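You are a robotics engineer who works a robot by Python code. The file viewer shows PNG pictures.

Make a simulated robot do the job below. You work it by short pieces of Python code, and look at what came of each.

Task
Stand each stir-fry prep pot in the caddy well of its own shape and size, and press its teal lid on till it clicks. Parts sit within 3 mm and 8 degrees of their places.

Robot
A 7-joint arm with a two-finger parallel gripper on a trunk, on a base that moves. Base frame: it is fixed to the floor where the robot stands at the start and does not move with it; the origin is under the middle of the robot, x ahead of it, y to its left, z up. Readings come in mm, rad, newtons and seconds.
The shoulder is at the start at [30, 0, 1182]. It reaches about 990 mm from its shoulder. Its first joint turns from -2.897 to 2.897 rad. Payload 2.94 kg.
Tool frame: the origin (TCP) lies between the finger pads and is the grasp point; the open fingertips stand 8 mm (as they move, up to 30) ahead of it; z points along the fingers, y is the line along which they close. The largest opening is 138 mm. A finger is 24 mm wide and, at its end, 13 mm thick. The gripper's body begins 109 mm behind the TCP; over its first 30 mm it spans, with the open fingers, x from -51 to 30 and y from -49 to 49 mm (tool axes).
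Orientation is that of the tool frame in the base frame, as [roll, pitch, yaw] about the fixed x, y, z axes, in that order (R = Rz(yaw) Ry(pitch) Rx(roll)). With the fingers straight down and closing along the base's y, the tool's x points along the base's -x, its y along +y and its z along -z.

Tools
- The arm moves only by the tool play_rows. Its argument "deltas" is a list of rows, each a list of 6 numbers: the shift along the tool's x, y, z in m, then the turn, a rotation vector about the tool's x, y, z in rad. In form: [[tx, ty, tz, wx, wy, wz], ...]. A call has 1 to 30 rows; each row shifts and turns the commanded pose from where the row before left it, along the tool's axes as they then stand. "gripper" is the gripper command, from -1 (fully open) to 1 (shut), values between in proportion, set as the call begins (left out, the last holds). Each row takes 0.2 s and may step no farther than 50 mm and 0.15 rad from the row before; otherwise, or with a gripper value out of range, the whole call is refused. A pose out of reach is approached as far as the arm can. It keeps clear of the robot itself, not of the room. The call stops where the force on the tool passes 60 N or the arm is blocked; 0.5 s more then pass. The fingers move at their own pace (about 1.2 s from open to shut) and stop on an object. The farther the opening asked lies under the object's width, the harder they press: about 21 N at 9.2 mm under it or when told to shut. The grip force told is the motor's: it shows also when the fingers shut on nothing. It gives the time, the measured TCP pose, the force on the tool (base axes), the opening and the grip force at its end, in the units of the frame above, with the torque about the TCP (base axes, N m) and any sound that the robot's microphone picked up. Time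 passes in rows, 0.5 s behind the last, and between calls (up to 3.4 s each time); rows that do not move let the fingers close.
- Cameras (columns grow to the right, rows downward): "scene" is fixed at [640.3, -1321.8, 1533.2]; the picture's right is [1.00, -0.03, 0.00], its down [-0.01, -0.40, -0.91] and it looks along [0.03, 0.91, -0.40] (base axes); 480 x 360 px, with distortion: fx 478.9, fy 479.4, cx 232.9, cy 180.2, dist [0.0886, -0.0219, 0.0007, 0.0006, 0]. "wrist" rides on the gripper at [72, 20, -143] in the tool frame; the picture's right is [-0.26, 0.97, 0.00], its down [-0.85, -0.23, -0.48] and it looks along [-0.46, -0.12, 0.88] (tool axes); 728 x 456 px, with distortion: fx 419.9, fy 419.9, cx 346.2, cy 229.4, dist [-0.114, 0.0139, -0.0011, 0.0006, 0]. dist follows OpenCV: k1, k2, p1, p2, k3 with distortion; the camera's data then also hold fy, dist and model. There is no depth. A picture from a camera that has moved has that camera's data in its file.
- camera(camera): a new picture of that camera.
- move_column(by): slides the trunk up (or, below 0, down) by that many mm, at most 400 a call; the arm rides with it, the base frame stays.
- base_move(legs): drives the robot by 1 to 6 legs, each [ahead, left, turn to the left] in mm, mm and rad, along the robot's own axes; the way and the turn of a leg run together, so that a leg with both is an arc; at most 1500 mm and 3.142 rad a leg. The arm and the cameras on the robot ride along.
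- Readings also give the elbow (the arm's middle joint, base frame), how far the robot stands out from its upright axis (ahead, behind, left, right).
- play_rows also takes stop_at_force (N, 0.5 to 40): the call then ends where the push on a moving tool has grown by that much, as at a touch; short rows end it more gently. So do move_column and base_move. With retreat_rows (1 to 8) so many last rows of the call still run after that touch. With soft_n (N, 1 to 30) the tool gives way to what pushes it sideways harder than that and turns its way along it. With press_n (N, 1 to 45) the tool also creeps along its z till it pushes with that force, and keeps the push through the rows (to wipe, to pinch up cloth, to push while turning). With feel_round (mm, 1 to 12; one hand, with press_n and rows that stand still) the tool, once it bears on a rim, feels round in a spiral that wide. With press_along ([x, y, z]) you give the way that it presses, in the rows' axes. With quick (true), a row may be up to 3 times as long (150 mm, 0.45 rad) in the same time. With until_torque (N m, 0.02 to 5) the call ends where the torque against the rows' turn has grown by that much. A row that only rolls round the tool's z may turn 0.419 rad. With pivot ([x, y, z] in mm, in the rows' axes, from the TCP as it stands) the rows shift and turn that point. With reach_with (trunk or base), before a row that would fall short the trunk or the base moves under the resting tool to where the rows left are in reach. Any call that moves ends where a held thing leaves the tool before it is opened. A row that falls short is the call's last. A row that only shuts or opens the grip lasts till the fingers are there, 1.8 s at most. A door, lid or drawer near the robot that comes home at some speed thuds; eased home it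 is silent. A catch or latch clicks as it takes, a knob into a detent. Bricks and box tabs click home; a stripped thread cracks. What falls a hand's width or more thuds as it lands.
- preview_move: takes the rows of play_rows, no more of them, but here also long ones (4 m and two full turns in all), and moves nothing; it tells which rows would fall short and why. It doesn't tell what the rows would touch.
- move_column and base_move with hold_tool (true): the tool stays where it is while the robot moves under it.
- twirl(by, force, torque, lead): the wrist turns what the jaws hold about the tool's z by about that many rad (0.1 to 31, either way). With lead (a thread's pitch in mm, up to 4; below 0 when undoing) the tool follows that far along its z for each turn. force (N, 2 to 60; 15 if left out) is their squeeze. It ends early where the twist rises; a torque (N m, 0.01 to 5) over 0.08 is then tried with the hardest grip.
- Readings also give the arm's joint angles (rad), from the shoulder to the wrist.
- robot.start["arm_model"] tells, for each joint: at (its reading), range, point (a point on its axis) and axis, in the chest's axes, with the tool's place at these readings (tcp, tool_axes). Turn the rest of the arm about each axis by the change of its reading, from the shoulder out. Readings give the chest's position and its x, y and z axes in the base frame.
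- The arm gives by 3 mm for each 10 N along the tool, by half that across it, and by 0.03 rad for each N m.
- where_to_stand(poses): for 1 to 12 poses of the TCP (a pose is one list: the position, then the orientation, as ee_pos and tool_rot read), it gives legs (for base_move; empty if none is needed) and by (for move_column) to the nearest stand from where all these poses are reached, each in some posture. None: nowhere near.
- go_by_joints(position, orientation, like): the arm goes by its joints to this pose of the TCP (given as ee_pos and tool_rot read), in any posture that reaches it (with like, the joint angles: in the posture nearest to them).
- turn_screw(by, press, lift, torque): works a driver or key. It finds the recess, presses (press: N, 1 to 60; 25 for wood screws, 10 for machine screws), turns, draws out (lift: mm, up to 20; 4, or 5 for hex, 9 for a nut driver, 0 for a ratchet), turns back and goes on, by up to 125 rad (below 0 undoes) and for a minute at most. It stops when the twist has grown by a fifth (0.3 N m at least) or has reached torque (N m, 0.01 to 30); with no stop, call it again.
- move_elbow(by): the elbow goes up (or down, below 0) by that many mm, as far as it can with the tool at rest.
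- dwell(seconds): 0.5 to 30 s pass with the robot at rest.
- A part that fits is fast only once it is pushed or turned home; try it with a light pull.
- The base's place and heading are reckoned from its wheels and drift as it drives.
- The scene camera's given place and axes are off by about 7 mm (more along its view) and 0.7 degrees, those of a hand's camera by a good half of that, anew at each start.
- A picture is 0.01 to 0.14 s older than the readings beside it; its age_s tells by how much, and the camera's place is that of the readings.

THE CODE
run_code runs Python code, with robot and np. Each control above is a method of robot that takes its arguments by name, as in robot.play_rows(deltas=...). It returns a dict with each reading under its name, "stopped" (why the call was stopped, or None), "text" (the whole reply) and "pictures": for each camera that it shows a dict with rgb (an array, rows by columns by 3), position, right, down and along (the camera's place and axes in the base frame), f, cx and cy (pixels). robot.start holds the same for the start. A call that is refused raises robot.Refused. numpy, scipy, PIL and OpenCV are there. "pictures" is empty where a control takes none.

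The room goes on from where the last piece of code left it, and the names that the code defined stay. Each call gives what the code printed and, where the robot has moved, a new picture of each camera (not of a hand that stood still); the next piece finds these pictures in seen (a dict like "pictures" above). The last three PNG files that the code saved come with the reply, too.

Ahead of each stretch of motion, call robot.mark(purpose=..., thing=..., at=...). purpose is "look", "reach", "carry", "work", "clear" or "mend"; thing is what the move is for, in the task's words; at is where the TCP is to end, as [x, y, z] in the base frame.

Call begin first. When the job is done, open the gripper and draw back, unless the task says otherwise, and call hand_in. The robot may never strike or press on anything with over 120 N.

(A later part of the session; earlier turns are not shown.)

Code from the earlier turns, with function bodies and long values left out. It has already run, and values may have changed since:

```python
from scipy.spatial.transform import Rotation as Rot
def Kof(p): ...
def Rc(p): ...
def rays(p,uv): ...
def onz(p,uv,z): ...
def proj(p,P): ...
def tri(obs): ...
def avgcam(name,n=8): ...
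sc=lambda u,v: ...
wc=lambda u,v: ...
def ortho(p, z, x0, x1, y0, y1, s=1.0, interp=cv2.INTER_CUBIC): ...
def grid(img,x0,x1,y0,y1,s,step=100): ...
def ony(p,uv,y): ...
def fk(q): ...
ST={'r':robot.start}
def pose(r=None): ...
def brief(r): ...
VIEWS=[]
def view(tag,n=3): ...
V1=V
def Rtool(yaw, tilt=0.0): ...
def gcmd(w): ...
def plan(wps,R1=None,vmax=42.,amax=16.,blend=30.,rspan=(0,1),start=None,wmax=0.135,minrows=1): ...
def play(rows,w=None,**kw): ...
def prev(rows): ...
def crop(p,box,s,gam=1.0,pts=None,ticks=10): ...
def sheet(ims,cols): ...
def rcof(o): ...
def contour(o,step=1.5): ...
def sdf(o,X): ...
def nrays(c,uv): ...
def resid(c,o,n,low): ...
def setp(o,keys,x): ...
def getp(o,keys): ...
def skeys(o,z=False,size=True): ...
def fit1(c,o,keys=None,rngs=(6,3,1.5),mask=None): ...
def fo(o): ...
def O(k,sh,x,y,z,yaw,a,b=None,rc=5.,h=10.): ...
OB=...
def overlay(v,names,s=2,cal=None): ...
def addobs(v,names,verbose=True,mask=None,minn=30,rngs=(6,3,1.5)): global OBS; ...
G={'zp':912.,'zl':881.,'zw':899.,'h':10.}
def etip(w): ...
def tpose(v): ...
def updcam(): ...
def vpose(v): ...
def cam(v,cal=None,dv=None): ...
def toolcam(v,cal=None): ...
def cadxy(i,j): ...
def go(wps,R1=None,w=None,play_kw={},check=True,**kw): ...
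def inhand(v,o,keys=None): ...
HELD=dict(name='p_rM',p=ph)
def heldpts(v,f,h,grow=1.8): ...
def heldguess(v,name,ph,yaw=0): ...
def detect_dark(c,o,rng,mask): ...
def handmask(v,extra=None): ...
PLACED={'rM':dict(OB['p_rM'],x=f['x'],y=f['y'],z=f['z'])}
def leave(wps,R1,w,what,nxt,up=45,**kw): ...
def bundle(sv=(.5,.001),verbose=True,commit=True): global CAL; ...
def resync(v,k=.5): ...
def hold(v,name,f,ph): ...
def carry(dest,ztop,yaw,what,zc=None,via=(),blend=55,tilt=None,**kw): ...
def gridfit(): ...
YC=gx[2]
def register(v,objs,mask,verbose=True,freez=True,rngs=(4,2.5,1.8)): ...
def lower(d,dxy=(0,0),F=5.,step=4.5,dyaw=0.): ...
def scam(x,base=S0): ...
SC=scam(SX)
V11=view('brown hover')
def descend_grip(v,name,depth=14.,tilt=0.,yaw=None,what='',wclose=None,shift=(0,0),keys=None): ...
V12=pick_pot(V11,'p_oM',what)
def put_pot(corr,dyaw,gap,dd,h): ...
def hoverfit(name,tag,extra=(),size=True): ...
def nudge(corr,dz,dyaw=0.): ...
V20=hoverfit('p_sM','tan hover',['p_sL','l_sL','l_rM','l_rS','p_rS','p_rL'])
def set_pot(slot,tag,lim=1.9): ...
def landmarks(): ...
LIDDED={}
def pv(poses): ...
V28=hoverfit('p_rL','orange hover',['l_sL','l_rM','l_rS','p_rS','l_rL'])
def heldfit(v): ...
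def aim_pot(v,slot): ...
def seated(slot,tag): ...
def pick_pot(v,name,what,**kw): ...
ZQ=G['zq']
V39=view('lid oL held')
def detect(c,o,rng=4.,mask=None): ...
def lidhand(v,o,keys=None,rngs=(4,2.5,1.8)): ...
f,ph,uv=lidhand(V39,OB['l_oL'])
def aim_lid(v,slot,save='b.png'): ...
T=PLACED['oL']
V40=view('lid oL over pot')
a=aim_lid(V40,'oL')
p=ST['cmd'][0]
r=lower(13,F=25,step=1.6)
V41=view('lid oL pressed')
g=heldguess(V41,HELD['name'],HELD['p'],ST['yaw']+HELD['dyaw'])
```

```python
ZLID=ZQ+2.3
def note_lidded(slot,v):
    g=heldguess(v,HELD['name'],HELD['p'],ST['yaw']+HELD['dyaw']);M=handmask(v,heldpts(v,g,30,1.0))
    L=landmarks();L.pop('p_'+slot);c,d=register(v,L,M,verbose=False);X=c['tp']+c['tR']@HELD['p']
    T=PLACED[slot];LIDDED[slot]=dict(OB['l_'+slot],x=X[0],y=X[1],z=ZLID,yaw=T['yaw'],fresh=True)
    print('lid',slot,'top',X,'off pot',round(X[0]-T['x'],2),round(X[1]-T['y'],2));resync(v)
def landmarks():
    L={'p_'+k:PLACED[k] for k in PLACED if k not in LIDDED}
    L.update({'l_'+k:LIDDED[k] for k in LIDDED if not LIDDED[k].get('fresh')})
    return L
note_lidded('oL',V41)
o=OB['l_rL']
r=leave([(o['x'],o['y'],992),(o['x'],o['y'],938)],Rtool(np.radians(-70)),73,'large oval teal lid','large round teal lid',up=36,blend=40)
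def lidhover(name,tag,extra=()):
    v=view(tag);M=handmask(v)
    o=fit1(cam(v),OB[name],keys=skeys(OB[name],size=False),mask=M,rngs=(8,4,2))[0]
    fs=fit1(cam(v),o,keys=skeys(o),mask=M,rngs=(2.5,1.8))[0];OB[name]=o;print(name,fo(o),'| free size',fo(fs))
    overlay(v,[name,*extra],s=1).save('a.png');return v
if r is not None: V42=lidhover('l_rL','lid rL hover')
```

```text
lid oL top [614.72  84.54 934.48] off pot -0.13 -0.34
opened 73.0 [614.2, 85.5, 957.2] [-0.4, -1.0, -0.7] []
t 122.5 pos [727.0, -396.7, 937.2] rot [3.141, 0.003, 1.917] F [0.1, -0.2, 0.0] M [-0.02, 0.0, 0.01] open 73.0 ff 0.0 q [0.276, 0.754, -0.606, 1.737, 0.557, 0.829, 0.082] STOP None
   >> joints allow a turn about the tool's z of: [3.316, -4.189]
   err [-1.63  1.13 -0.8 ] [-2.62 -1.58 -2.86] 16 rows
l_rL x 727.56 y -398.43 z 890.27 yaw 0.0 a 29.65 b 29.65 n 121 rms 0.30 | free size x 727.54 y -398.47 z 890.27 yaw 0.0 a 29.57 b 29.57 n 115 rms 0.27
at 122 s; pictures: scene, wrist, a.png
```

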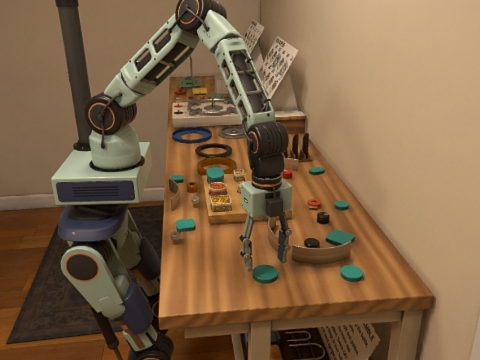

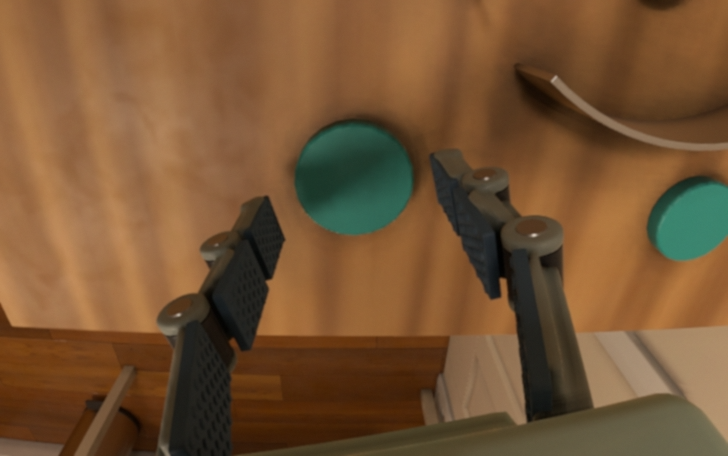

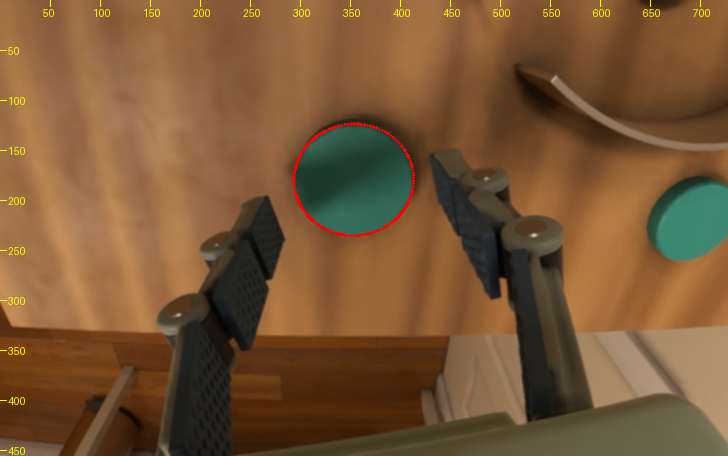

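```python
def pick_lid(v,name,what,**kw):
    kw.setdefault('depth',7.8)
    o=descend_grip(v,name,what=what,**kw)
    v2=view(name+' held');f,ph,uv=lidhand(v2,o);print('held',fo(f),ph,'free size',lidhand(v2,o,keys=skeys(o))[1])
    assert abs(ST['r']['opening']-2*o['b'])<2 and ST['r']['finger_force']>12 and f['rms']<1.1 and f['n']>25
    if o['sh']!='r':
        per=np.pi if o['sh']=='o' else np.pi/2;f['yaw']=ST['yaw']+per*np.round((f['yaw']-ST['yaw'])/per)
    hold(v2,name,f,ph);return v2
def aim_lid(v,slot,save='b.png'):
    g=heldguess(v,HELD['name'],HELD['p'],ST['yaw']+HELD['dyaw'])
    f,ph,uv=lidhand(v,g,keys=['x','y'],rngs=(2.5,1.8))
    v['mask']=M=handmask(v,heldpts(v,g,10,1.0))
    L=landmarks();T=L.pop('p_'+slot)
    c,d=register(v,L,M)
    for k in LIDDED:
        o,_=fit1(c,dict(LIDDED[k],ow=8),keys=['x','y'],mask=M,rngs=(3,1.8))
        if LIDDED[k].get('fresh') and o['n']>50 and o['rms']<.8:
            print('  lid',k,'seen off by',round(o['x']-LIDDED[k]['x'],2),round(o['y']-LIDDED[k]['y'],2));LIDDED[k].update(x=o['x'],y=o['y'],fresh=False,ow=8)
    X=c['tp']+c['tR']@HELD['p'];X2=c['tp']+c['tR']@ph
    t,uv3=fit1(c,T,keys=['x','y'],mask=M,rngs=(2.5,1.5))
    per={'r':1e9,'s':np.pi/2,'o':np.pi}[slot[0]]
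    h=-c['tR'][:,0];hy=np.arctan2(h[1],h[0])
    dyaw=0 if slot[0]=='r' else (T['yaw']-hy+per/2)%per-per/2
    print('lid now in hand',ph,'was',HELD['p'],'n',f['n'],'rms',round(f['rms'],2),'| own rim seen n',t['n'],'off map',round(t['x']-T['x'],2),round(t['y']-T['y'],2))
    Xm=(X+X2)/2 if f['n']>30 and np.linalg.norm(X-X2)<1.2 else X
    corr=np.array([T['x'],T['y']])-Xm[:2];gap=X[2]-G['h']-ZQ
    print('corr',corr,'dyaw deg',round(np.degrees(dyaw),2),'gap',round(gap,1),'hand off level mrad',Rot.from_matrix(c['tR']@Rtool(ST['yaw'],ST['tilt']).T).as_rotvec()*1000)
    P,_=contour(T);crop(v,(265,90,445,300),4,.75,pts=[(proj(c,np.c_[P,np.full(len(P),T['z'])]),'cyan'),(uv,'red'),(uv3,'blue')]).save(save)
    return corr,dyaw,gap,c
def lidtop(): p,R=pose();return (p+R@HELD['p'])[2]
def set_lid(slot,what,a):
    if np.linalg.norm(a[0])>1.7:
        assert np.linalg.norm(a[0])<6
        nudge(a[0],a[2]-3,a[1]);a=aim_lid(view('lid '+slot+' at rim'),slot)
        if np.linalg.norm(a[0])>1.7: print('still off');return False
    lower(a[2]+5+6,tuple(a[0]),F=6,step=3,dyaw=a[1]);h=lidtop()-ZQ;print('set on: top over rim',round(h,1))
    if h>7.2: print('NOT SEATED');return False
    p=ST['cmd'][0];robot.mark(purpose='work',thing=what+': press on till it clicks',at=[float(p[0]),float(p[1]),float(p[2]-3)])
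    r=lower(13,F=25,step=1.6);print('pressed: top over rim',round(lidtop()-ZQ,1))
    ok='snap' in r['text'] or 'click' in r['text']
    if ok: note_lidded(slot,view('lid '+slot+' pressed'))
    return ok
what='large round teal lid'
pick_lid(V42,'l_rL',what)
T=PLACED['rL']
r=carry((T['x'],T['y']),ZQ+20,YC-np.pi/2,what+' to its pot',zc=992,blend=45)
a=aim_lid(view('lid rL over pot'),'rL')
```

```text
l_rL x 727.56 y -398.43 z 890.27 yaw 0.0 a 29.65 b 29.65 n 121 rms 0.30
t 123.5 pos [727.3, -397.4, 911.1] rot [3.141, 0.003, 1.916] F [-0.2, 0.0, 0.4] M [-0.04, 0.01, 0.0] open 73.0 ff 0.0 q [0.3, 0.798, -0.572, 1.74, 0.586, 0.777, 0.061] STOP None
   >> joints allow a turn about the tool's z of: [3.316, -4.189]
   err [-0.26  1.03  0.04] [-2.62 -1.57 -1.24] 3 rows
t 124.0 pos [727.4, -397.4, 911.0] rot [3.141, 0.003, 1.916] F [0.3, -0.2, -0.8] M [0.0, 0.01, 0.01] open 59.9 ff 21.2 q [0.298, 0.798, -0.572, 1.74, 0.586, 0.777, 0.061] STOP None
   >> mean force: [-0.2, -0.03, 0.39]
   >> joints allow a turn about the tool's z of: [3.316, -4.189]
held x 727.52 y -398.55 z 890.27 yaw 0.0 a 29.65 b 29.65 n 85 rms 0.28 [ 0.12 -0.45 21.54] free size [ 0.1  -0.46 21.54]
t 127.3 pos [620.7, -8.0, 973.8] rot [-3.141, -0.002, 1.664] F [-0.3, 0.5, 0.8] M [0.03, 0.0, -0.01] open 59.9 ff 20.8 q [-0.934, 0.178, -0.787, 2.503, 0.258, 0.525, 1.407] STOP None
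   >> joints allow a turn about the tool's z of: [2.443, -4.712]
   err [-2.08  1.67  0.1 ] [1.94 0.77 2.09] 14 rows
reg [ 1.03  0.03 -0.26] -0.1 {'p_rM': (88, -0.04, 0.17), 'p_sS': (27, -0.11, 0.23), 'p_sM': (108, -0.0, 0.25), 'p_sL': (132, 0.02, 0.18), 'p_rS': (72, 0.06, 0.17)}
  lid oL seen off by 0.16 0.13
lid now in hand [-0.02 -0.4  21.54] was [ 0.12 -0.45 21.54] n 92 rms 0.37 | own rim seen n 0 off map 0.0 0.0
corr [ 1.39 -0.52] dyaw deg 0.0 gap 10.2 hand off level mrad [2.11 1.04 1.27]
at 127 s; pictures: scene, wrist, b.png
```

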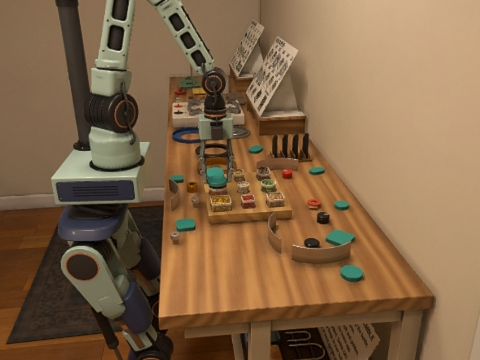

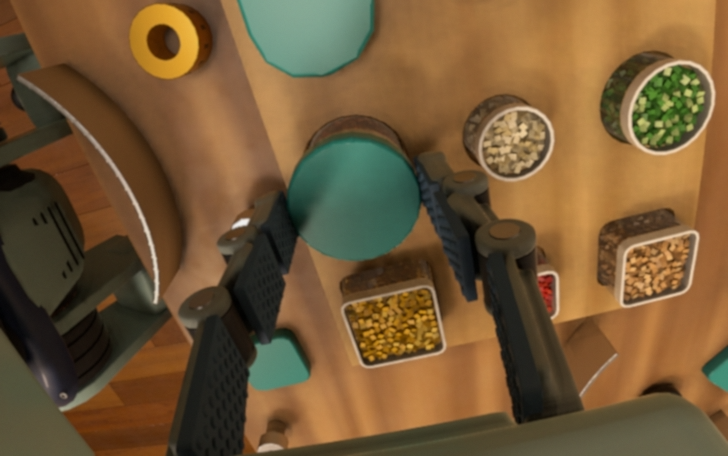

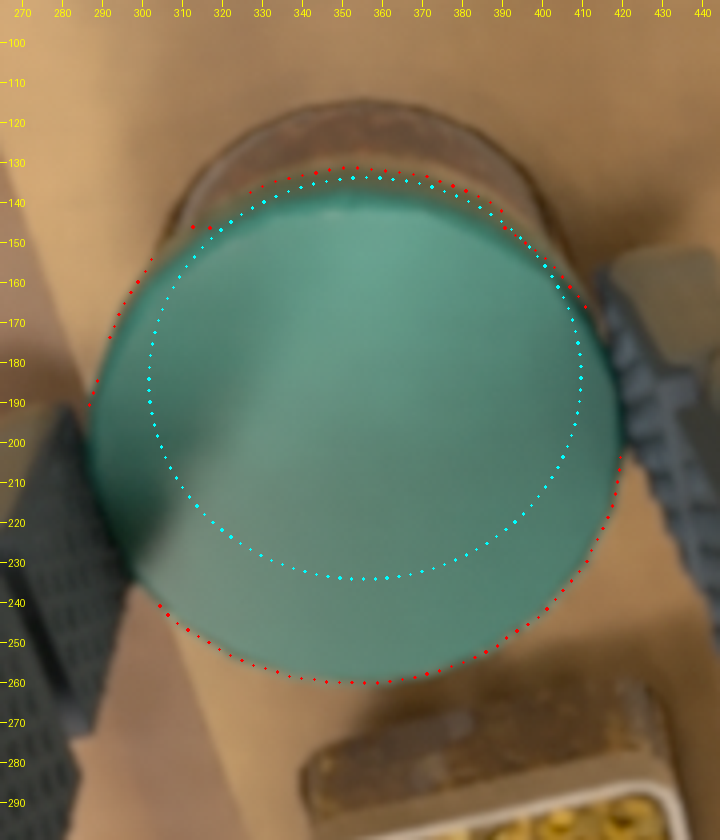

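```python
ok=set_lid('rL',what,a);print(ok)
```

```text
t 129.3 pos [623.4, -9.6, 957.7] rot [3.14, -0.002, 1.664] F [0.8, 0.4, 1.6] M [-0.01, 0.01, -0.02] open 59.9 ff 21.1 q [-0.869, 0.239, -0.731, 2.508, 0.354, 0.478, 1.311] STOP stopped in row 8: the force on the tool changed by as much as was asked; the commanded pose now lies on the row's line, as far along as the tool got
   >> joints allow a turn about the tool's z of: [2.443, -5.76]
   >> stopped in row 8: the force on the tool changed by as much as was asked; the commanded pose now lies on the row's line, as far along as the tool got
   went down 16.1
set on: top over rim 4.0
t 131.5 pos [623.6, -10.4, 955.5] rot [-3.14, -0.004, 1.664] F [-0.9, 0.9, -0.8] M [0.07, 0.08, 0.05] open 59.9 ff 21.0 q [-0.855, 0.248, -0.721, 2.506, 0.37, 0.478, 1.295] STOP stopped in row 8: the force on the tool changed by as much as was asked; the commanded pose now lies on the row's line, as far along as the tool got
   >> joints allow a turn about the tool's z of: [2.443, -5.76]
   >> heard: snap
   >> stopped in row 8: the force on the tool changed by as much as was asked; the commanded pose now lies on the row's line, as far along as the tool got
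   went down 2.2
pressed: top over rim 1.8
lid rL top [622.99  -9.99 934.  ] off pot 0.67 -0.39
True
at 131 s; pictures: scene, wrist
```

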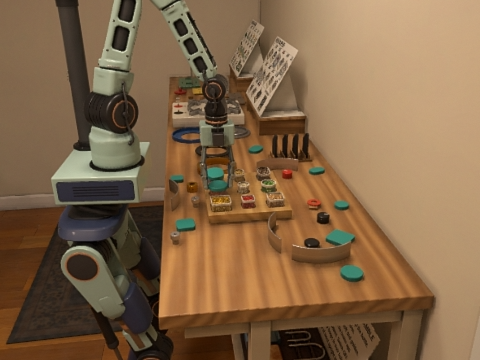

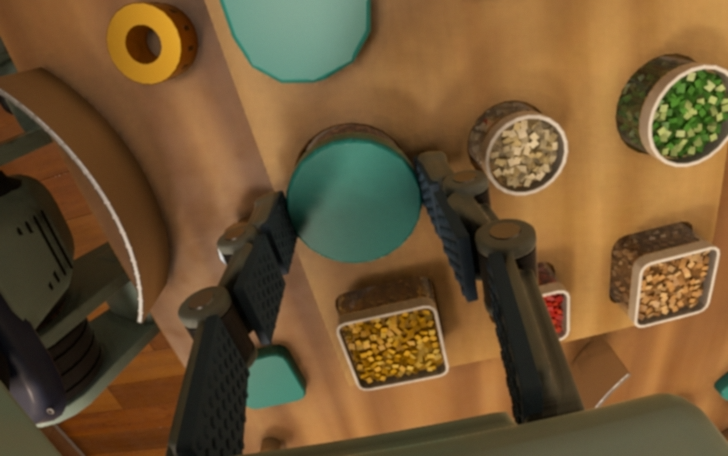

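```python
X,e=tri([(cam(V42),(555,78)),(cam(V28),(554,208)),(cam(V20),(139,260))]);print(X,e);zs=X[2]
print(onz(cam(V42),[(555,78),(600,118),(650,140),(700,147),(727,145)],zs).round())
print(onz(cam(V28),[(470,272),(440,315),(433,350),(437,385)],zs).round())
print('cap',onz(cam(V1),[(394,310)],895),'knob',onz(cam(V1),[(502,325)],900),'red ring',onz(cam(V1),[(576,300)],895))
S1=avgcam('scene',6);SC1=dict(SC,rgb=S1['rgb'])
for yaw in (30,60,90,120):
    print(fo(fit1(SC1,dict(OB['l_oM'],x=772.,y=422.,z=888.8,yaw=np.radians(yaw)),keys=['x','y','yaw'],rngs=(14,8,6))[0]))
print(fo(fit1(dict(cam(V11)),dict(OB['l_oM'],x=772.,y=420.,yaw=np.radians(65)),keys=['x','y','yaw'],rngs=(10,5,3))[0]))
sheet([grid(ortho(SC1,888.8,700,860,340,500,4),700,860,340,500,4,20),grid(ortho(cam(V11),G['zl'],700,860,340,500,4),700,860,340,500,4,20),grid(ortho(cam(V12),G['zl'],700,860,340,500,4),700,860,340,500,4,20)],3).save('a.png')
```

```text
[ 799.25 -336.3   921.46] [0.6837424853059513, 0.6651179721990766, 0.34765450753554356]
[[ 799. -336.  921.]
 [ 823. -349.  921.]
 [ 848. -355.  921.]
 [ 874. -356.  921.]
 [ 888. -353.  921.]]
[[ 853. -356.  921.]
 [ 887. -355.  921.]
 [ 914. -344.  921.]
 [ 942. -324.  921.]]
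cap [[ 853.81 -278.5   895.  ]] knob [[ 911.56 -151.57  900.  ]] red ring [[903.38 -54.49 895.  ]]
x 769.55 y 423.56 z 888.80 yaw 63.4 a 34.40 b 22.60 n 121 rms 0.24
x 769.55 y 423.56 z 888.80 yaw 63.4 a 34.40 b 22.60 n 121 rms 0.23
x 769.55 y 423.56 z 888.80 yaw 63.4 a 34.40 b 22.60 n 121 rms 0.23
x 769.55 y 423.57 z 888.80 yaw 63.4 a 34.40 b 22.60 n 121 rms 0.23
x 770.50 y 419.72 z 890.27 yaw 58.7 a 34.40 b 22.60 n 38 rms 0.36
at 131 s; pictures: a.png
```

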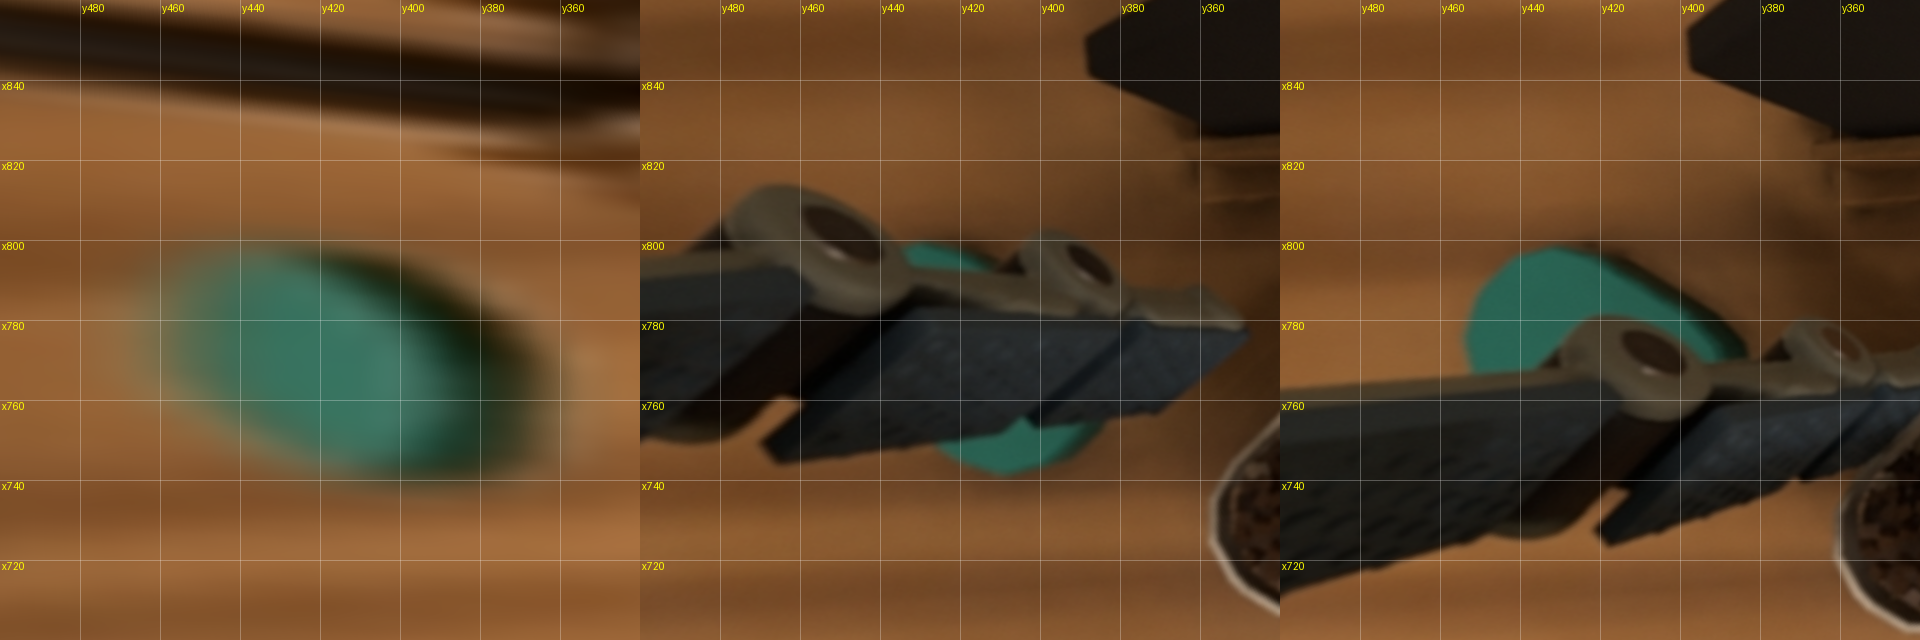

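```python
OB['l_oM'].update(x=770.5,y=419.7,yaw=np.radians(59))
o=OB['l_rM'];t=np.radians(6);hd=np.radians(-55)
r=leave([(o['x']-1,o['y']+1,992),(o['x']-1,o['y']+1,938)],Rtool(hd,t),70,'large round teal lid','medium round teal lid',up=36,blend=35,rspan=(.05,.88))
if r is not None: V43=lidhover('l_rM','lid rM hover')
```

```text
opened 70.0 [623.7, -9.5, 956.5] [0.1, 0.0, 0.9] []
t 135.6 pos [926.7, -401.5, 939.0] rot [-3.138, 0.107, 2.182] F [-0.7, 0.0, -0.4] M [0.01, -0.02, -0.02] open 70.0 ff 0.0 q [0.265, 1.072, -0.517, 1.045, 0.473, 1.033, 0.213] STOP None
   >> joints allow a turn about the tool's z of: [2.967, -3.665]
   err [1.83 2.8  1.  ] [-3.92  1.62 -0.04] 16 rows
l_rM x 925.95 y -405.01 z 890.27 yaw 0.0 a 25.10 b 25.10 n 101 rms 0.22 | free size x 925.95 y -405.01 z 890.27 yaw 0.0 a 25.09 b 25.09 n 101 rms 0.23
at 136 s; pictures: scene, wrist, a.png
```

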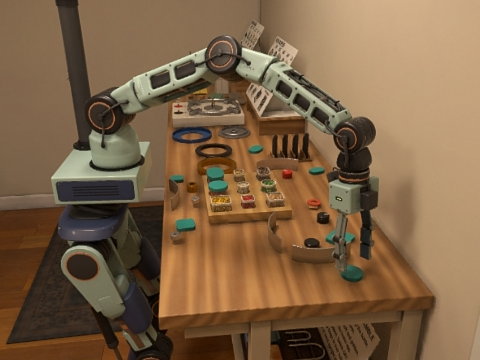

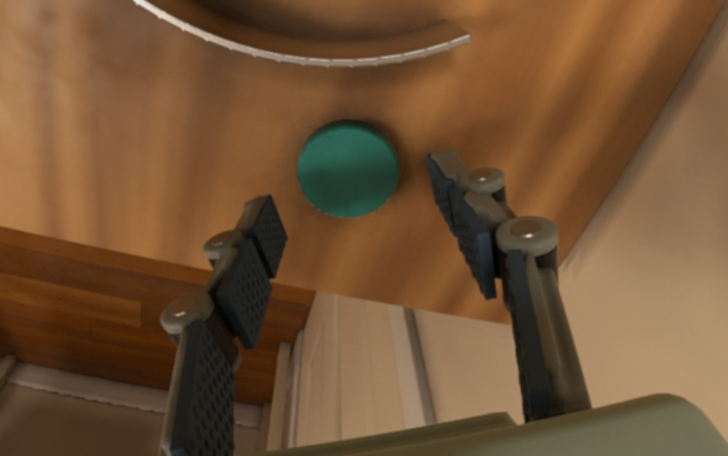

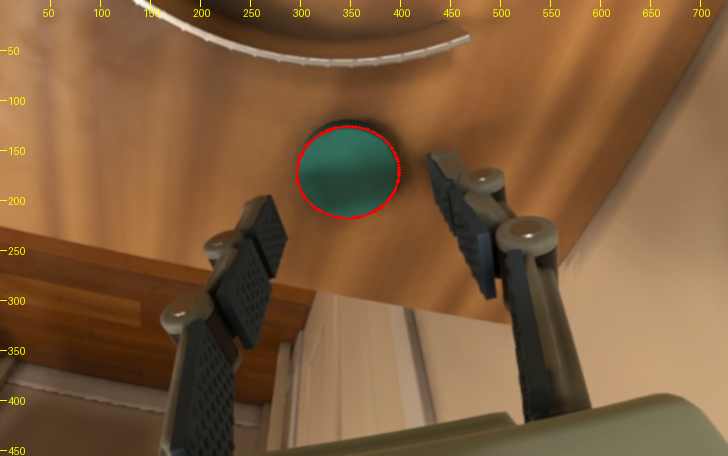

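```python
what='medium round teal lid'
pick_lid(V43,'l_rM',what,tilt=t,depth=8.3)
T=PLACED['rM']
r=carry((T['x'],T['y']),ZQ+20,hd,what+' to its pot',zc=995,blend=40)
a=aim_lid(view('lid rM over pot'),'rM')
ok=set_lid('rM',what,a);print(ok)
```

```text
l_rM x 925.95 y -405.00 z 890.27 yaw 0.0 a 25.10 b 25.10 n 103 rms 0.24
t 136.7 pos [925.2, -404.0, 911.9] rot [-3.138, 0.107, 2.182] F [0.8, -0.3, 0.0] M [-0.02, 0.01, 0.01] open 70.0 ff 0.1 q [0.272, 1.105, -0.503, 1.058, 0.482, 0.986, 0.208] STOP None
   >> joints allow a turn about the tool's z of: [2.967, -3.665]
   err [ 0.11 -0.23 -0.49] [-3.92  1.62 -0.95] 3 rows
t 137.4 pos [924.6, -402.4, 913.4] rot [-3.138, 0.107, 2.182] F [0.5, 0.1, 1.3] M [0.01, 0.01, -0.04] open 50.8 ff 21.0 q [0.271, 1.103, -0.503, 1.058, 0.48, 0.988, 0.208] STOP None
   >> mean force: [0.17, -0.08, 0.04]
   >> joints allow a turn about the tool's z of: [2.967, -3.665]
held x 926.44 y -405.60 z 890.27 yaw 0.0 a 25.10 b 25.10 n 77 rms 0.42 [ 0.23 -0.36 23.49] free size [ 0.24 -0.34 23.49]
t 140.9 pos [773.3, 7.0, 976.9] rot [3.138, 0.106, 2.188] F [-0.5, -0.3, -0.2] M [0.0, 0.0, -0.02] open 50.8 ff 21.1 q [-0.757, 0.492, -0.648, 2.053, 0.325, 0.66, 0.873] STOP None
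   >> joints allow a turn about the tool's z of: [2.793, -5.061]
   err [-2.44 -0.27  1.35] [ 1.01 -3.66  6.72] 15 rows
reg [-0.49  0.72  0.19] 1.0 {'p_oM': (41, 0.06, 0.61), 'p_sS': (52, 0.02, 0.18), 'p_sM': (69, 0.03, 0.18), 'p_sL': (117, 0.07, 0.19), 'p_rS': (72, -0.01, 0.17)}
  lid rL seen off by -0.46 -0.11
lid now in hand [ 0.22 -0.3  23.49] was [ 0.23 -0.36 23.49] n 63 rms 0.21 | own rim seen n 0 off map 0.0 0.0
corr [1.95 0.21] dyaw deg 0.0 gap 11.3 hand off level mrad [ 2.2 -2.9  8.1]
t 141.6 pos [775.8, 8.8, 968.9] rot [3.141, 0.106, 2.19] F [0.7, -0.2, 0.4] M [-0.01, 0.02, 0.0] open 50.8 ff 21.3 q [-0.745, 0.515, -0.632, 2.049, 0.34, 0.644, 0.866] STOP None
   >> joints allow a turn about the tool's z of: [2.793, -5.061]
   err [-1.88  1.32  1.67] [-0.71 -1.22  8.4 ] 2 rows
reg [-0.09  0.57 -0.37] -0.1 {'p_oM': (43, 0.04, 0.65), 'p_sS': (55, 0.07, 0.19), 'p_sM': (65, 0.02, 0.25), 'p_sL': (96, 0.1, 0.26), 'p_rS': (72, -0.06, 0.24), 'l_rL': (68, 0.15, 0.32)}
lid now in hand [ 0.08 -0.43 23.51] was [ 0.23 -0.36 23.49] n 80 rms 0.52 | own rim seen n 0 off map 0.0 0.0
corr [-0.24 -1.09] dyaw deg 0.0 gap 2.4 hand off level mrad [-0.23 -1.04  8.16]
t 143.2 pos [774.9, 6.4, 958.9] rot [3.139, 0.105, 2.189] F [-0.2, 0.1, 0.9] M [-0.03, 0.03, 0.01] open 50.8 ff 20.5 q [-0.73, 0.532, -0.616, 2.053, 0.354, 0.623, 0.852] STOP stopped in row 5: the force on the tool changed by as much as was asked; the commanded pose now lies on the row's line, as far along as the tool got
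   >> joints allow a turn about the tool's z of: [2.793, -5.061]
   >> stopped in row 5: the force on the tool changed by as much as was asked; the commanded pose now lies on the row's line, as far along as the tool got
   went down 10.0
set on: top over rim 3.4
t 145.8 pos [775.5, 6.5, 959.1] rot [3.132, 0.11, 2.187] F [0.3, 0.9, 3.6] M [0.02, -0.02, -0.01] open 50.8 ff 20.8 q [-0.73, 0.529, -0.613, 2.063, 0.356, 0.606, 0.853] STOP stopped in row 9: the force on the tool changed by as much as was asked; the commanded pose now lies on the row's line, as far along as the tool got
   >> joints allow a turn about the tool's z of: [2.793, -5.061]
   >> heard: snap
   >> stopped in row 9: the force on the tool changed by as much as was asked; the commanded pose now lies on the row's line, as far along as the tool got
   went down -0.2
pressed: top over rim 3.6
lid rM top [777.05   5.22 934.68] off pot 0.33 -0.01
True
at 146 s; pictures: scene, wrist, b.png
```

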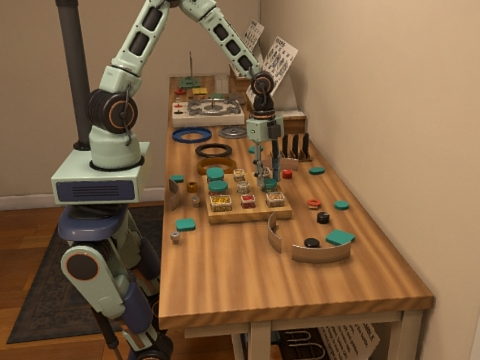

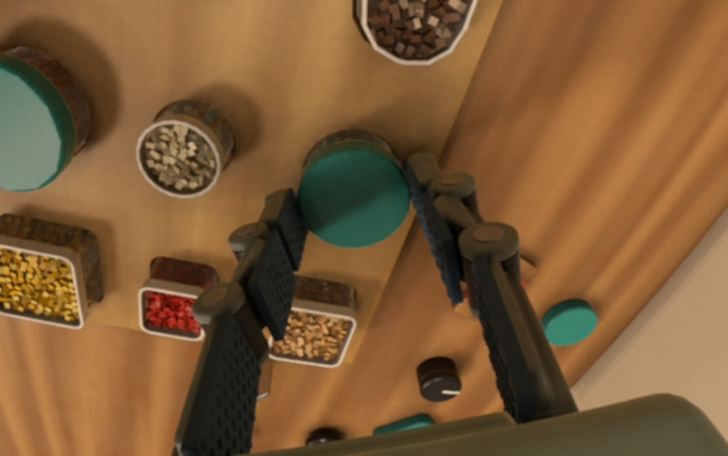

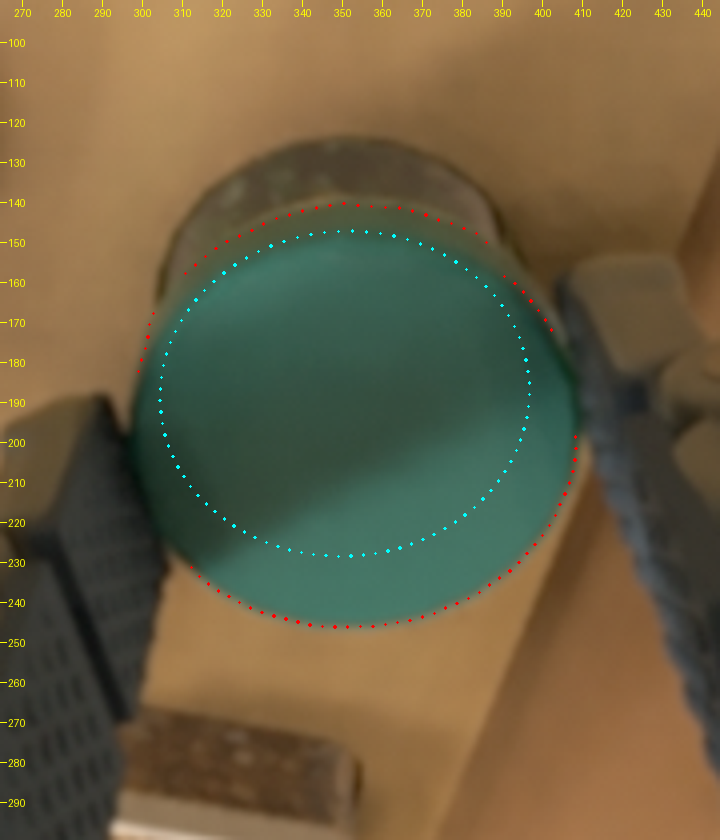

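```python
o=OB['l_sL'];hd=o['yaw']-np.pi/2
r=leave([(o['x'],o['y'],992),(o['x'],o['y'],938)],Rtool(hd),73,'medium round teal lid','large square teal lid',up=36,blend=35,rspan=(.08,.88))
if r is not None: V44=lidhover('l_sL','lid sL hover')
```

```text
opened 73.0 [775.0, 8.3, 957.8] [0.8, -0.7, 0.6] []
t 149.1 pos [934.1, -251.6, 934.5] rot [3.141, -0.005, 2.42] F [0.1, 0.2, -0.2] M [-0.04, -0.03, -0.03] open 73.0 ff 0.0 q [0.058, 0.983, -0.466, 1.216, 0.449, 1.047, 0.15] STOP None
   >> joints allow a turn about the tool's z of: [3.142, -3.84]
   err [-2.35  0.63 -3.5 ] [ 3.74  3.37 -2.89] 11 rows
l_sL x 936.00 y -252.60 z 890.27 yaw 48.7 a 29.65 b 29.65 n 148 rms 0.46 | free size x 936.01 y -252.61 z 890.27 yaw 48.7 a 29.70 b 29.70 n 148 rms 0.32
at 149 s; pictures: scene, wrist, a.png
```

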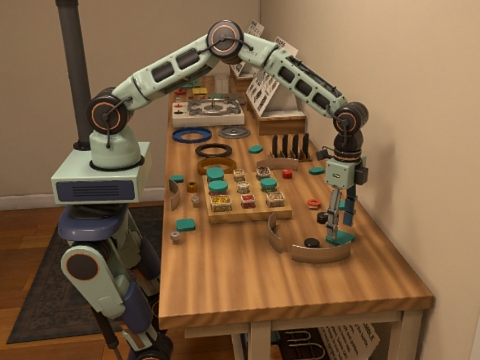

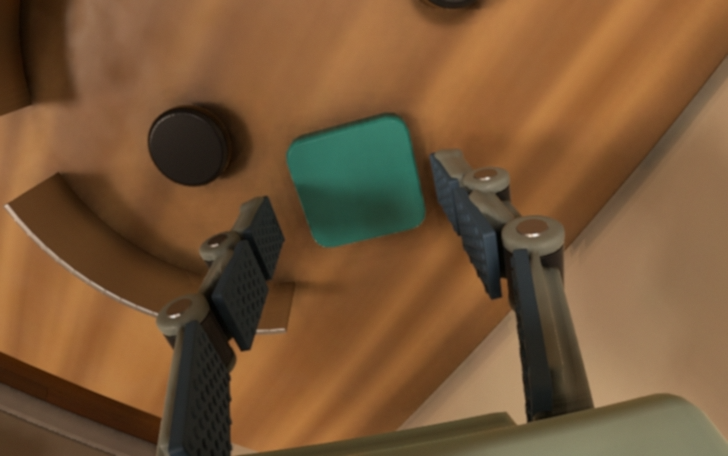

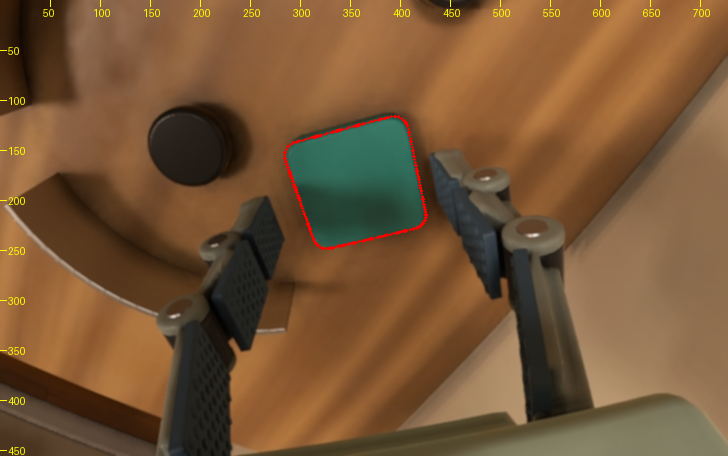

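```python
what='large square teal lid'
resync(V44,.6)
pick_lid(V44,'l_sL',what)
T=PLACED['sL']
r=carry((T['x'],T['y']),ZQ+20,T['yaw'],what+' to its pot',zc=995,blend=40)
a=aim_lid(view('lid sL over pot'),'sL')
ok=set_lid('sL',what,a);print(ok)
```

```text
l_sL x 936.00 y -252.60 z 890.27 yaw 48.7 a 29.65 b 29.65 n 148 rms 0.45
t 150.0 pos [936.9, -251.2, 911.0] rot [3.141, -0.005, 2.42] F [0.7, -0.6, -0.1] M [0.01, 0.01, -0.01] open 73.0 ff 0.2 q [0.065, 1.025, -0.452, 1.206, 0.457, 1.014, 0.15] STOP None
   >> joints allow a turn about the tool's z of: [3.142, -3.84]
   err [ 0.9   1.4  -0.06] [ 3.75  3.36 -0.59] 3 rows
t 150.8 pos [936.8, -251.1, 911.2] rot [-3.136, 0.002, 2.421] F [0.4, 0.0, 0.5] M [0.01, 0.01, -0.01] open 59.7 ff 20.7 q [0.058, 1.023, -0.457, 1.211, 0.454, 1.007, 0.155] STOP None
   >> mean force: [-0.15, -0.02, -0.05]
   >> joints allow a turn about the tool's z of: [3.142, -3.84]
held x 936.69 y -251.93 z 890.27 yaw 48.8 a 29.65 b 29.65 n 106 rms 0.76 [ 0.08 -0.34 21.26] free size [ 0.07 -0.35 21.26]
t 153.9 pos [629.4, -100.8, 973.2] rot [3.138, 0.0, -3.039] F [0.8, -0.3, -0.9] M [0.0, 0.01, -0.01] open 59.7 ff 20.8 q [-0.185, 0.159, -0.349, 2.484, 0.119, 0.513, -0.368] STOP None
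   >> joints allow a turn about the tool's z of: [4.363, -2.793]
   err [-1.11  1.07 -0.22] [3.57 0.37 1.58] 13 rows
reg [ 0.05 -1.2  -0.59] 3.6 {'p_oM': (90, 0.15, 0.51), 'p_sS': (84, -0.02, 0.57), 'p_sM': (108, 0.05, 0.27), 'p_rS': (44, -0.27, 0.51), 'p_oS': (55, 0.15, 0.54), 'l_oL': (63, -1.38, 1.15), 'l_rL': (110, 0.14, 2.32)}
lid now in hand [-0.01 -0.17 21.26] was [ 0.08 -0.34 21.26] n 104 rms 0.44 | own rim seen n 0 off map 0.0 0.0
corr [0.91 0.52] dyaw deg -0.29 gap 9.1 hand off level mrad [4.4  0.66 5.09]
t 155.8 pos [631.0, -102.1, 957.8] rot [3.139, 0.002, -3.039] F [0.3, -0.3, 1.1] M [-0.03, -0.02, 0.03] open 59.7 ff 20.5 q [-0.169, 0.209, -0.332, 2.487, 0.159, 0.463, -0.403] STOP stopped in row 7: the force on the tool changed by as much as was asked; the commanded pose now lies on the row's line, as far along as the tool got
   >> joints allow a turn about the tool's z of: [4.363, -3.84]
   >> stopped in row 7: the force on the tool changed by as much as was asked; the commanded pose now lies on the row's line, as far along as the tool got
   went down 15.4
set on: top over rim 4.4
t 158.3 pos [631.1, -101.9, 952.4] rot [3.136, 0.002, -3.039] F [-0.3, 1.5, 0.8] M [0.05, -0.05, 0.02] open 59.7 ff 20.6 q [-0.155, 0.225, -0.321, 2.489, 0.176, 0.445, -0.424] STOP stopped in row 9: the force on the tool changed by as much as was asked; the commanded pose now lies on the row's line, as far along as the tool got
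   >> joints allow a turn about the tool's z of: [4.363, -3.84]
   >> heard: snap
   >> stopped in row 9: the force on the tool changed by as much as was asked; the commanded pose now lies on the row's line, as far along as the tool got
   went down 5.4
pressed: top over rim -1.0
lid sL top [ 631.6  -102.97  931.52] off pot 1.13 -0.74
True
at 158 s; pictures: scene, wrist, b.png
```

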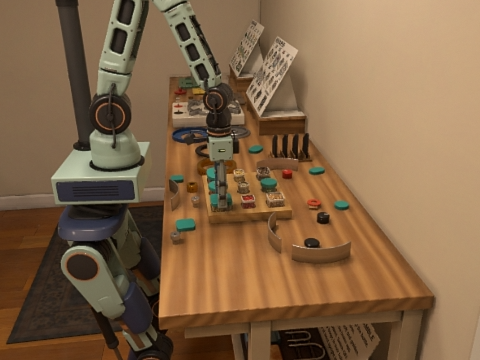

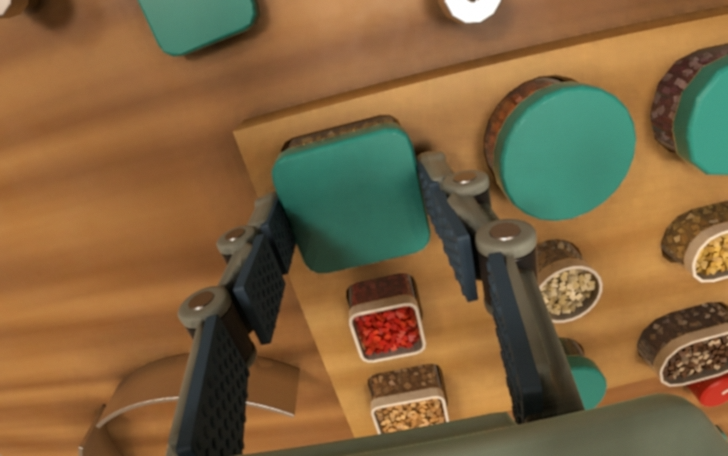

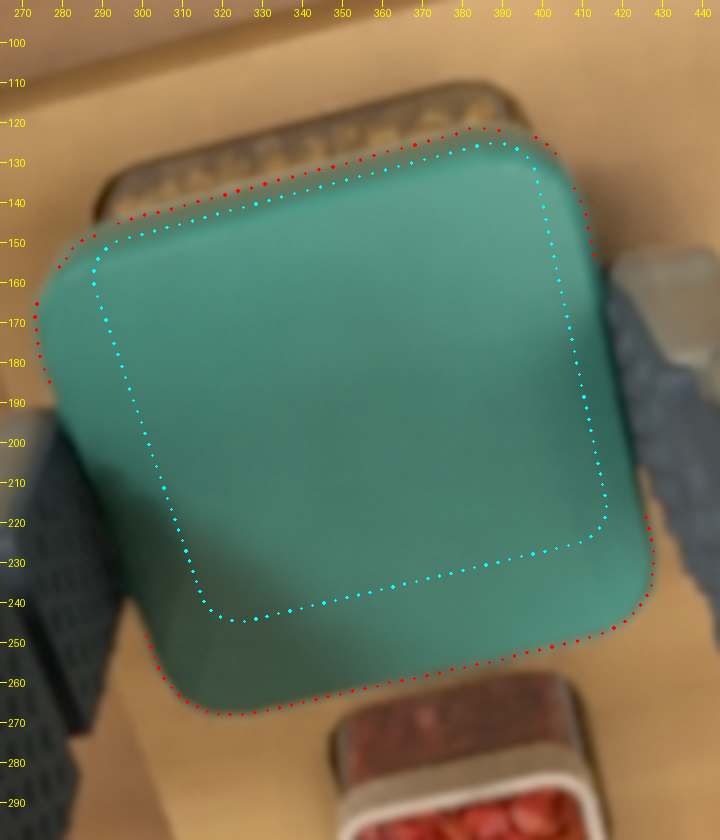

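```python
tags={v['tag']:v for v in VIEWS}
ims=[]
for tg in ('lid rL over pot','lid rM over pot','lid rM at rim','lid sL over pot','lid sL pressed'):
    v=tags[tg];M=v.get('mask',handmask(v))
    L={k:o for k,o in landmarks().items() if k[0]=='p'}
    c,d=register(v,L,M,verbose=False)
    for k in ('oL','rL'):
        if k=='rL' and 'rL' in tg: continue
        o,uv=fit1(c,dict(LIDDED[k],ow=8),keys=['x','y'],mask=M,rngs=(4,2.5,1.8));o2,_=fit1(c,o,keys=['x','y','z'],mask=M,rngs=(2.5,1.8))
        if o['n']>30: print(tg,k,fo(o),'| z free',round(o2['x'],1),round(o2['y'],1),round(o2['z'],1),round(o2['rms'],2))
        if k=='rL' and tg in('lid sL over pot','lid rM at rim'):
            u0,v0=proj(c,[o['x'],o['y'],o['z']])[0].astype(int);ims.append(crop(v,(u0-95,v0-90,u0+95,v0+90),4,.75,pts=[(uv,'red')]))
print({k:(round(PLACED[k]['x'],1),round(PLACED[k]['y'],1)) for k in ('oL','rL')},{k:(round(LIDDED[k]['x'],1),round(LIDDED[k]['y'],1)) for k in LIDDED})
sheet(ims,2).save('a.png')
```

```text
lid rL over pot oL x 614.83 y 84.74 z 934.46 yaw 95.2 a 40.75 b 26.60 n 59 rms 0.77 | z free 615.0 84.9 935.4 0.76
lid rM over pot rL x 622.52 y -10.05 z 934.46 yaw -34.8 a 29.65 b 29.65 n 77 rms 0.33 | z free 622.8 -9.7 935.1 0.22
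lid rM at rim rL x 622.56 y -10.04 z 934.46 yaw -34.8 a 29.65 b 29.65 n 68 rms 0.39 | z free 622.9 -9.6 935.3 0.27
lid sL over pot oL x 615.16 y 86.28 z 934.46 yaw 95.2 a 40.75 b 26.60 n 68 rms 0.59 | z free 615.7 87.2 933.1 0.6
lid sL over pot rL x 623.75 y -8.63 z 934.46 yaw -34.8 a 29.65 b 29.65 n 114 rms 0.24 | z free 623.8 -8.5 934.3 0.24
lid sL pressed oL x 615.11 y 86.28 z 934.46 yaw 95.2 a 40.75 b 26.60 n 49 rms 0.65 | z free 616.2 88.3 931.9 0.67
lid sL pressed rL x 623.84 y -8.54 z 934.46 yaw -34.8 a 29.65 b 29.65 n 112 rms 0.24 | z free 623.8 -8.6 934.5 0.22
{'oL': (np.float64(614.8), np.float64(84.9)), 'rL': (np.float64(622.3), np.float64(-9.6))} {'oL': (np.float64(614.9), np.float64(84.7)), 'rL': (np.float64(622.5), np.float64(-10.1)), 'rM': (np.float64(777.1), np.float64(5.2)), 'sL': (np.float64(631.6), np.float64(-103.0))}
at 158 s; pictures: a.png
```

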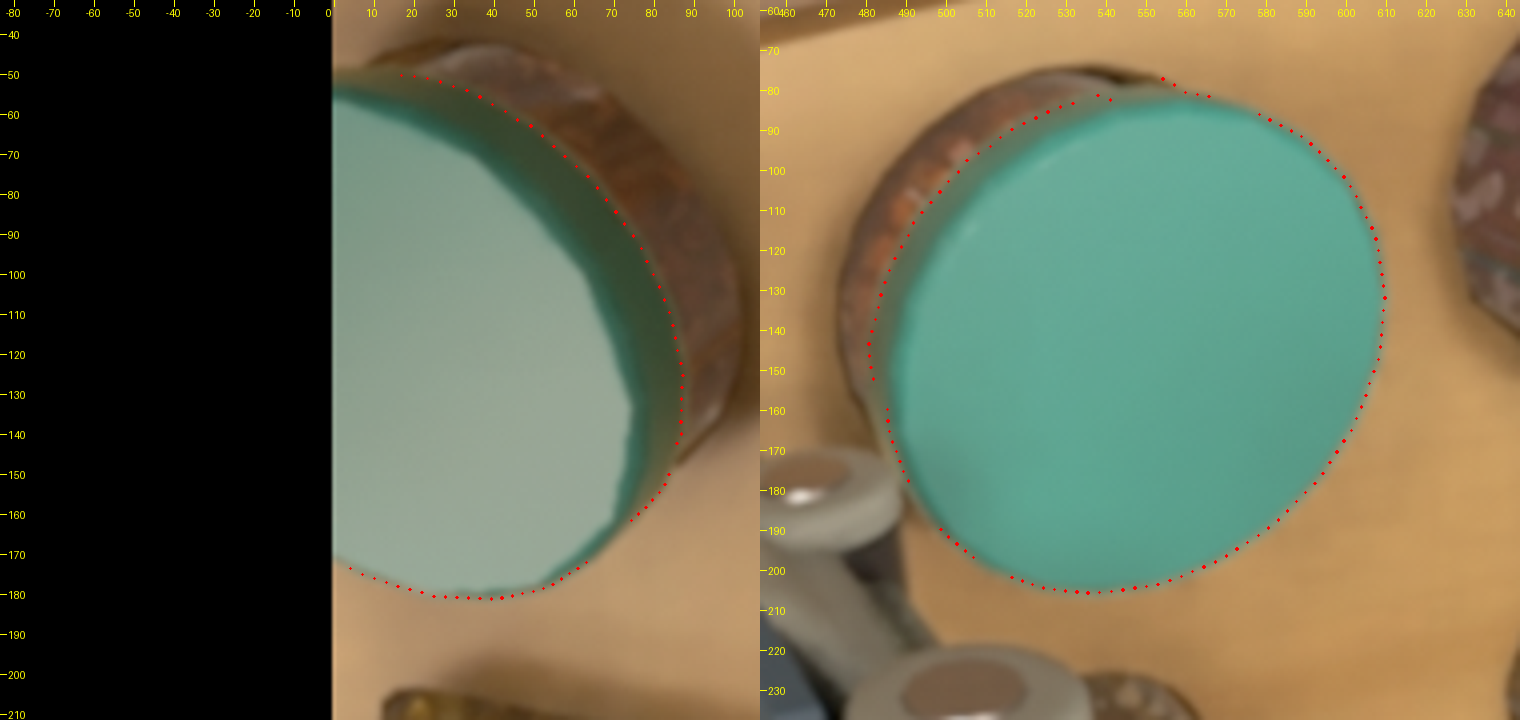

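```python
ZLID=935.7
for k in LIDDED: LIDDED[k]['z']=ZLID
v=tags['lid sL over pot'];c,d=register(v,{k:o for k,o in landmarks().items() if k[0]=='p'},v['mask'],verbose=False)
o,_=fit1(c,dict(LIDDED['rL'],ow=8),keys=['x','y'],mask=v['mask'],rngs=(3,1.8));LIDDED['rL'].update(x=o['x'],y=o['y']);print(fo(o))
LIDDED['oL'].update(x=614.9,y=85.0)
resync(VIEWS[-1],.6)
o=OB['l_rS'];t=np.radians(6);hd=YC
r=leave([(o['x']-1,o['y'],992),(o['x']-1,o['y'],938)],Rtool(hd,t),69,'large square teal lid','small round teal lid',up=40,blend=35,rspan=(.08,.8))
if r is not None: V45=lidhover('l_rS','lid rS hover')
```

```text
x 623.25 y -9.29 z 935.70 yaw -34.8 a 29.65 b 29.65 n 111 rms 0.64
opened 69.2 [631.0, -101.8, 952.5] [-0.1, 0.0, -0.7] []
t 162.0 pos [981.9, -67.3, 937.4] rot [-3.136, 0.104, -3.048] F [-0.7, 0.5, -0.1] M [-0.02, -0.03, -0.06] open 69.2 ff 0.1 q [-0.129, 0.911, -0.244, 1.283, 0.258, 0.873, -0.264] STOP None
   >> joints allow a turn about the tool's z of: [3.665, -3.316]
   err [-1.57 -0.18 -0.6 ] [-5.6   0.2   1.89] 13 rows
l_rS x 984.80 y -65.30 z 890.27 yaw 0.0 a 20.70 b 20.70 n 84 rms 0.23 | free size x 984.80 y -65.30 z 890.27 yaw 0.0 a 20.71 b 20.71 n 84 rms 0.22
at 162 s; pictures: scene, wrist, a.png
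```

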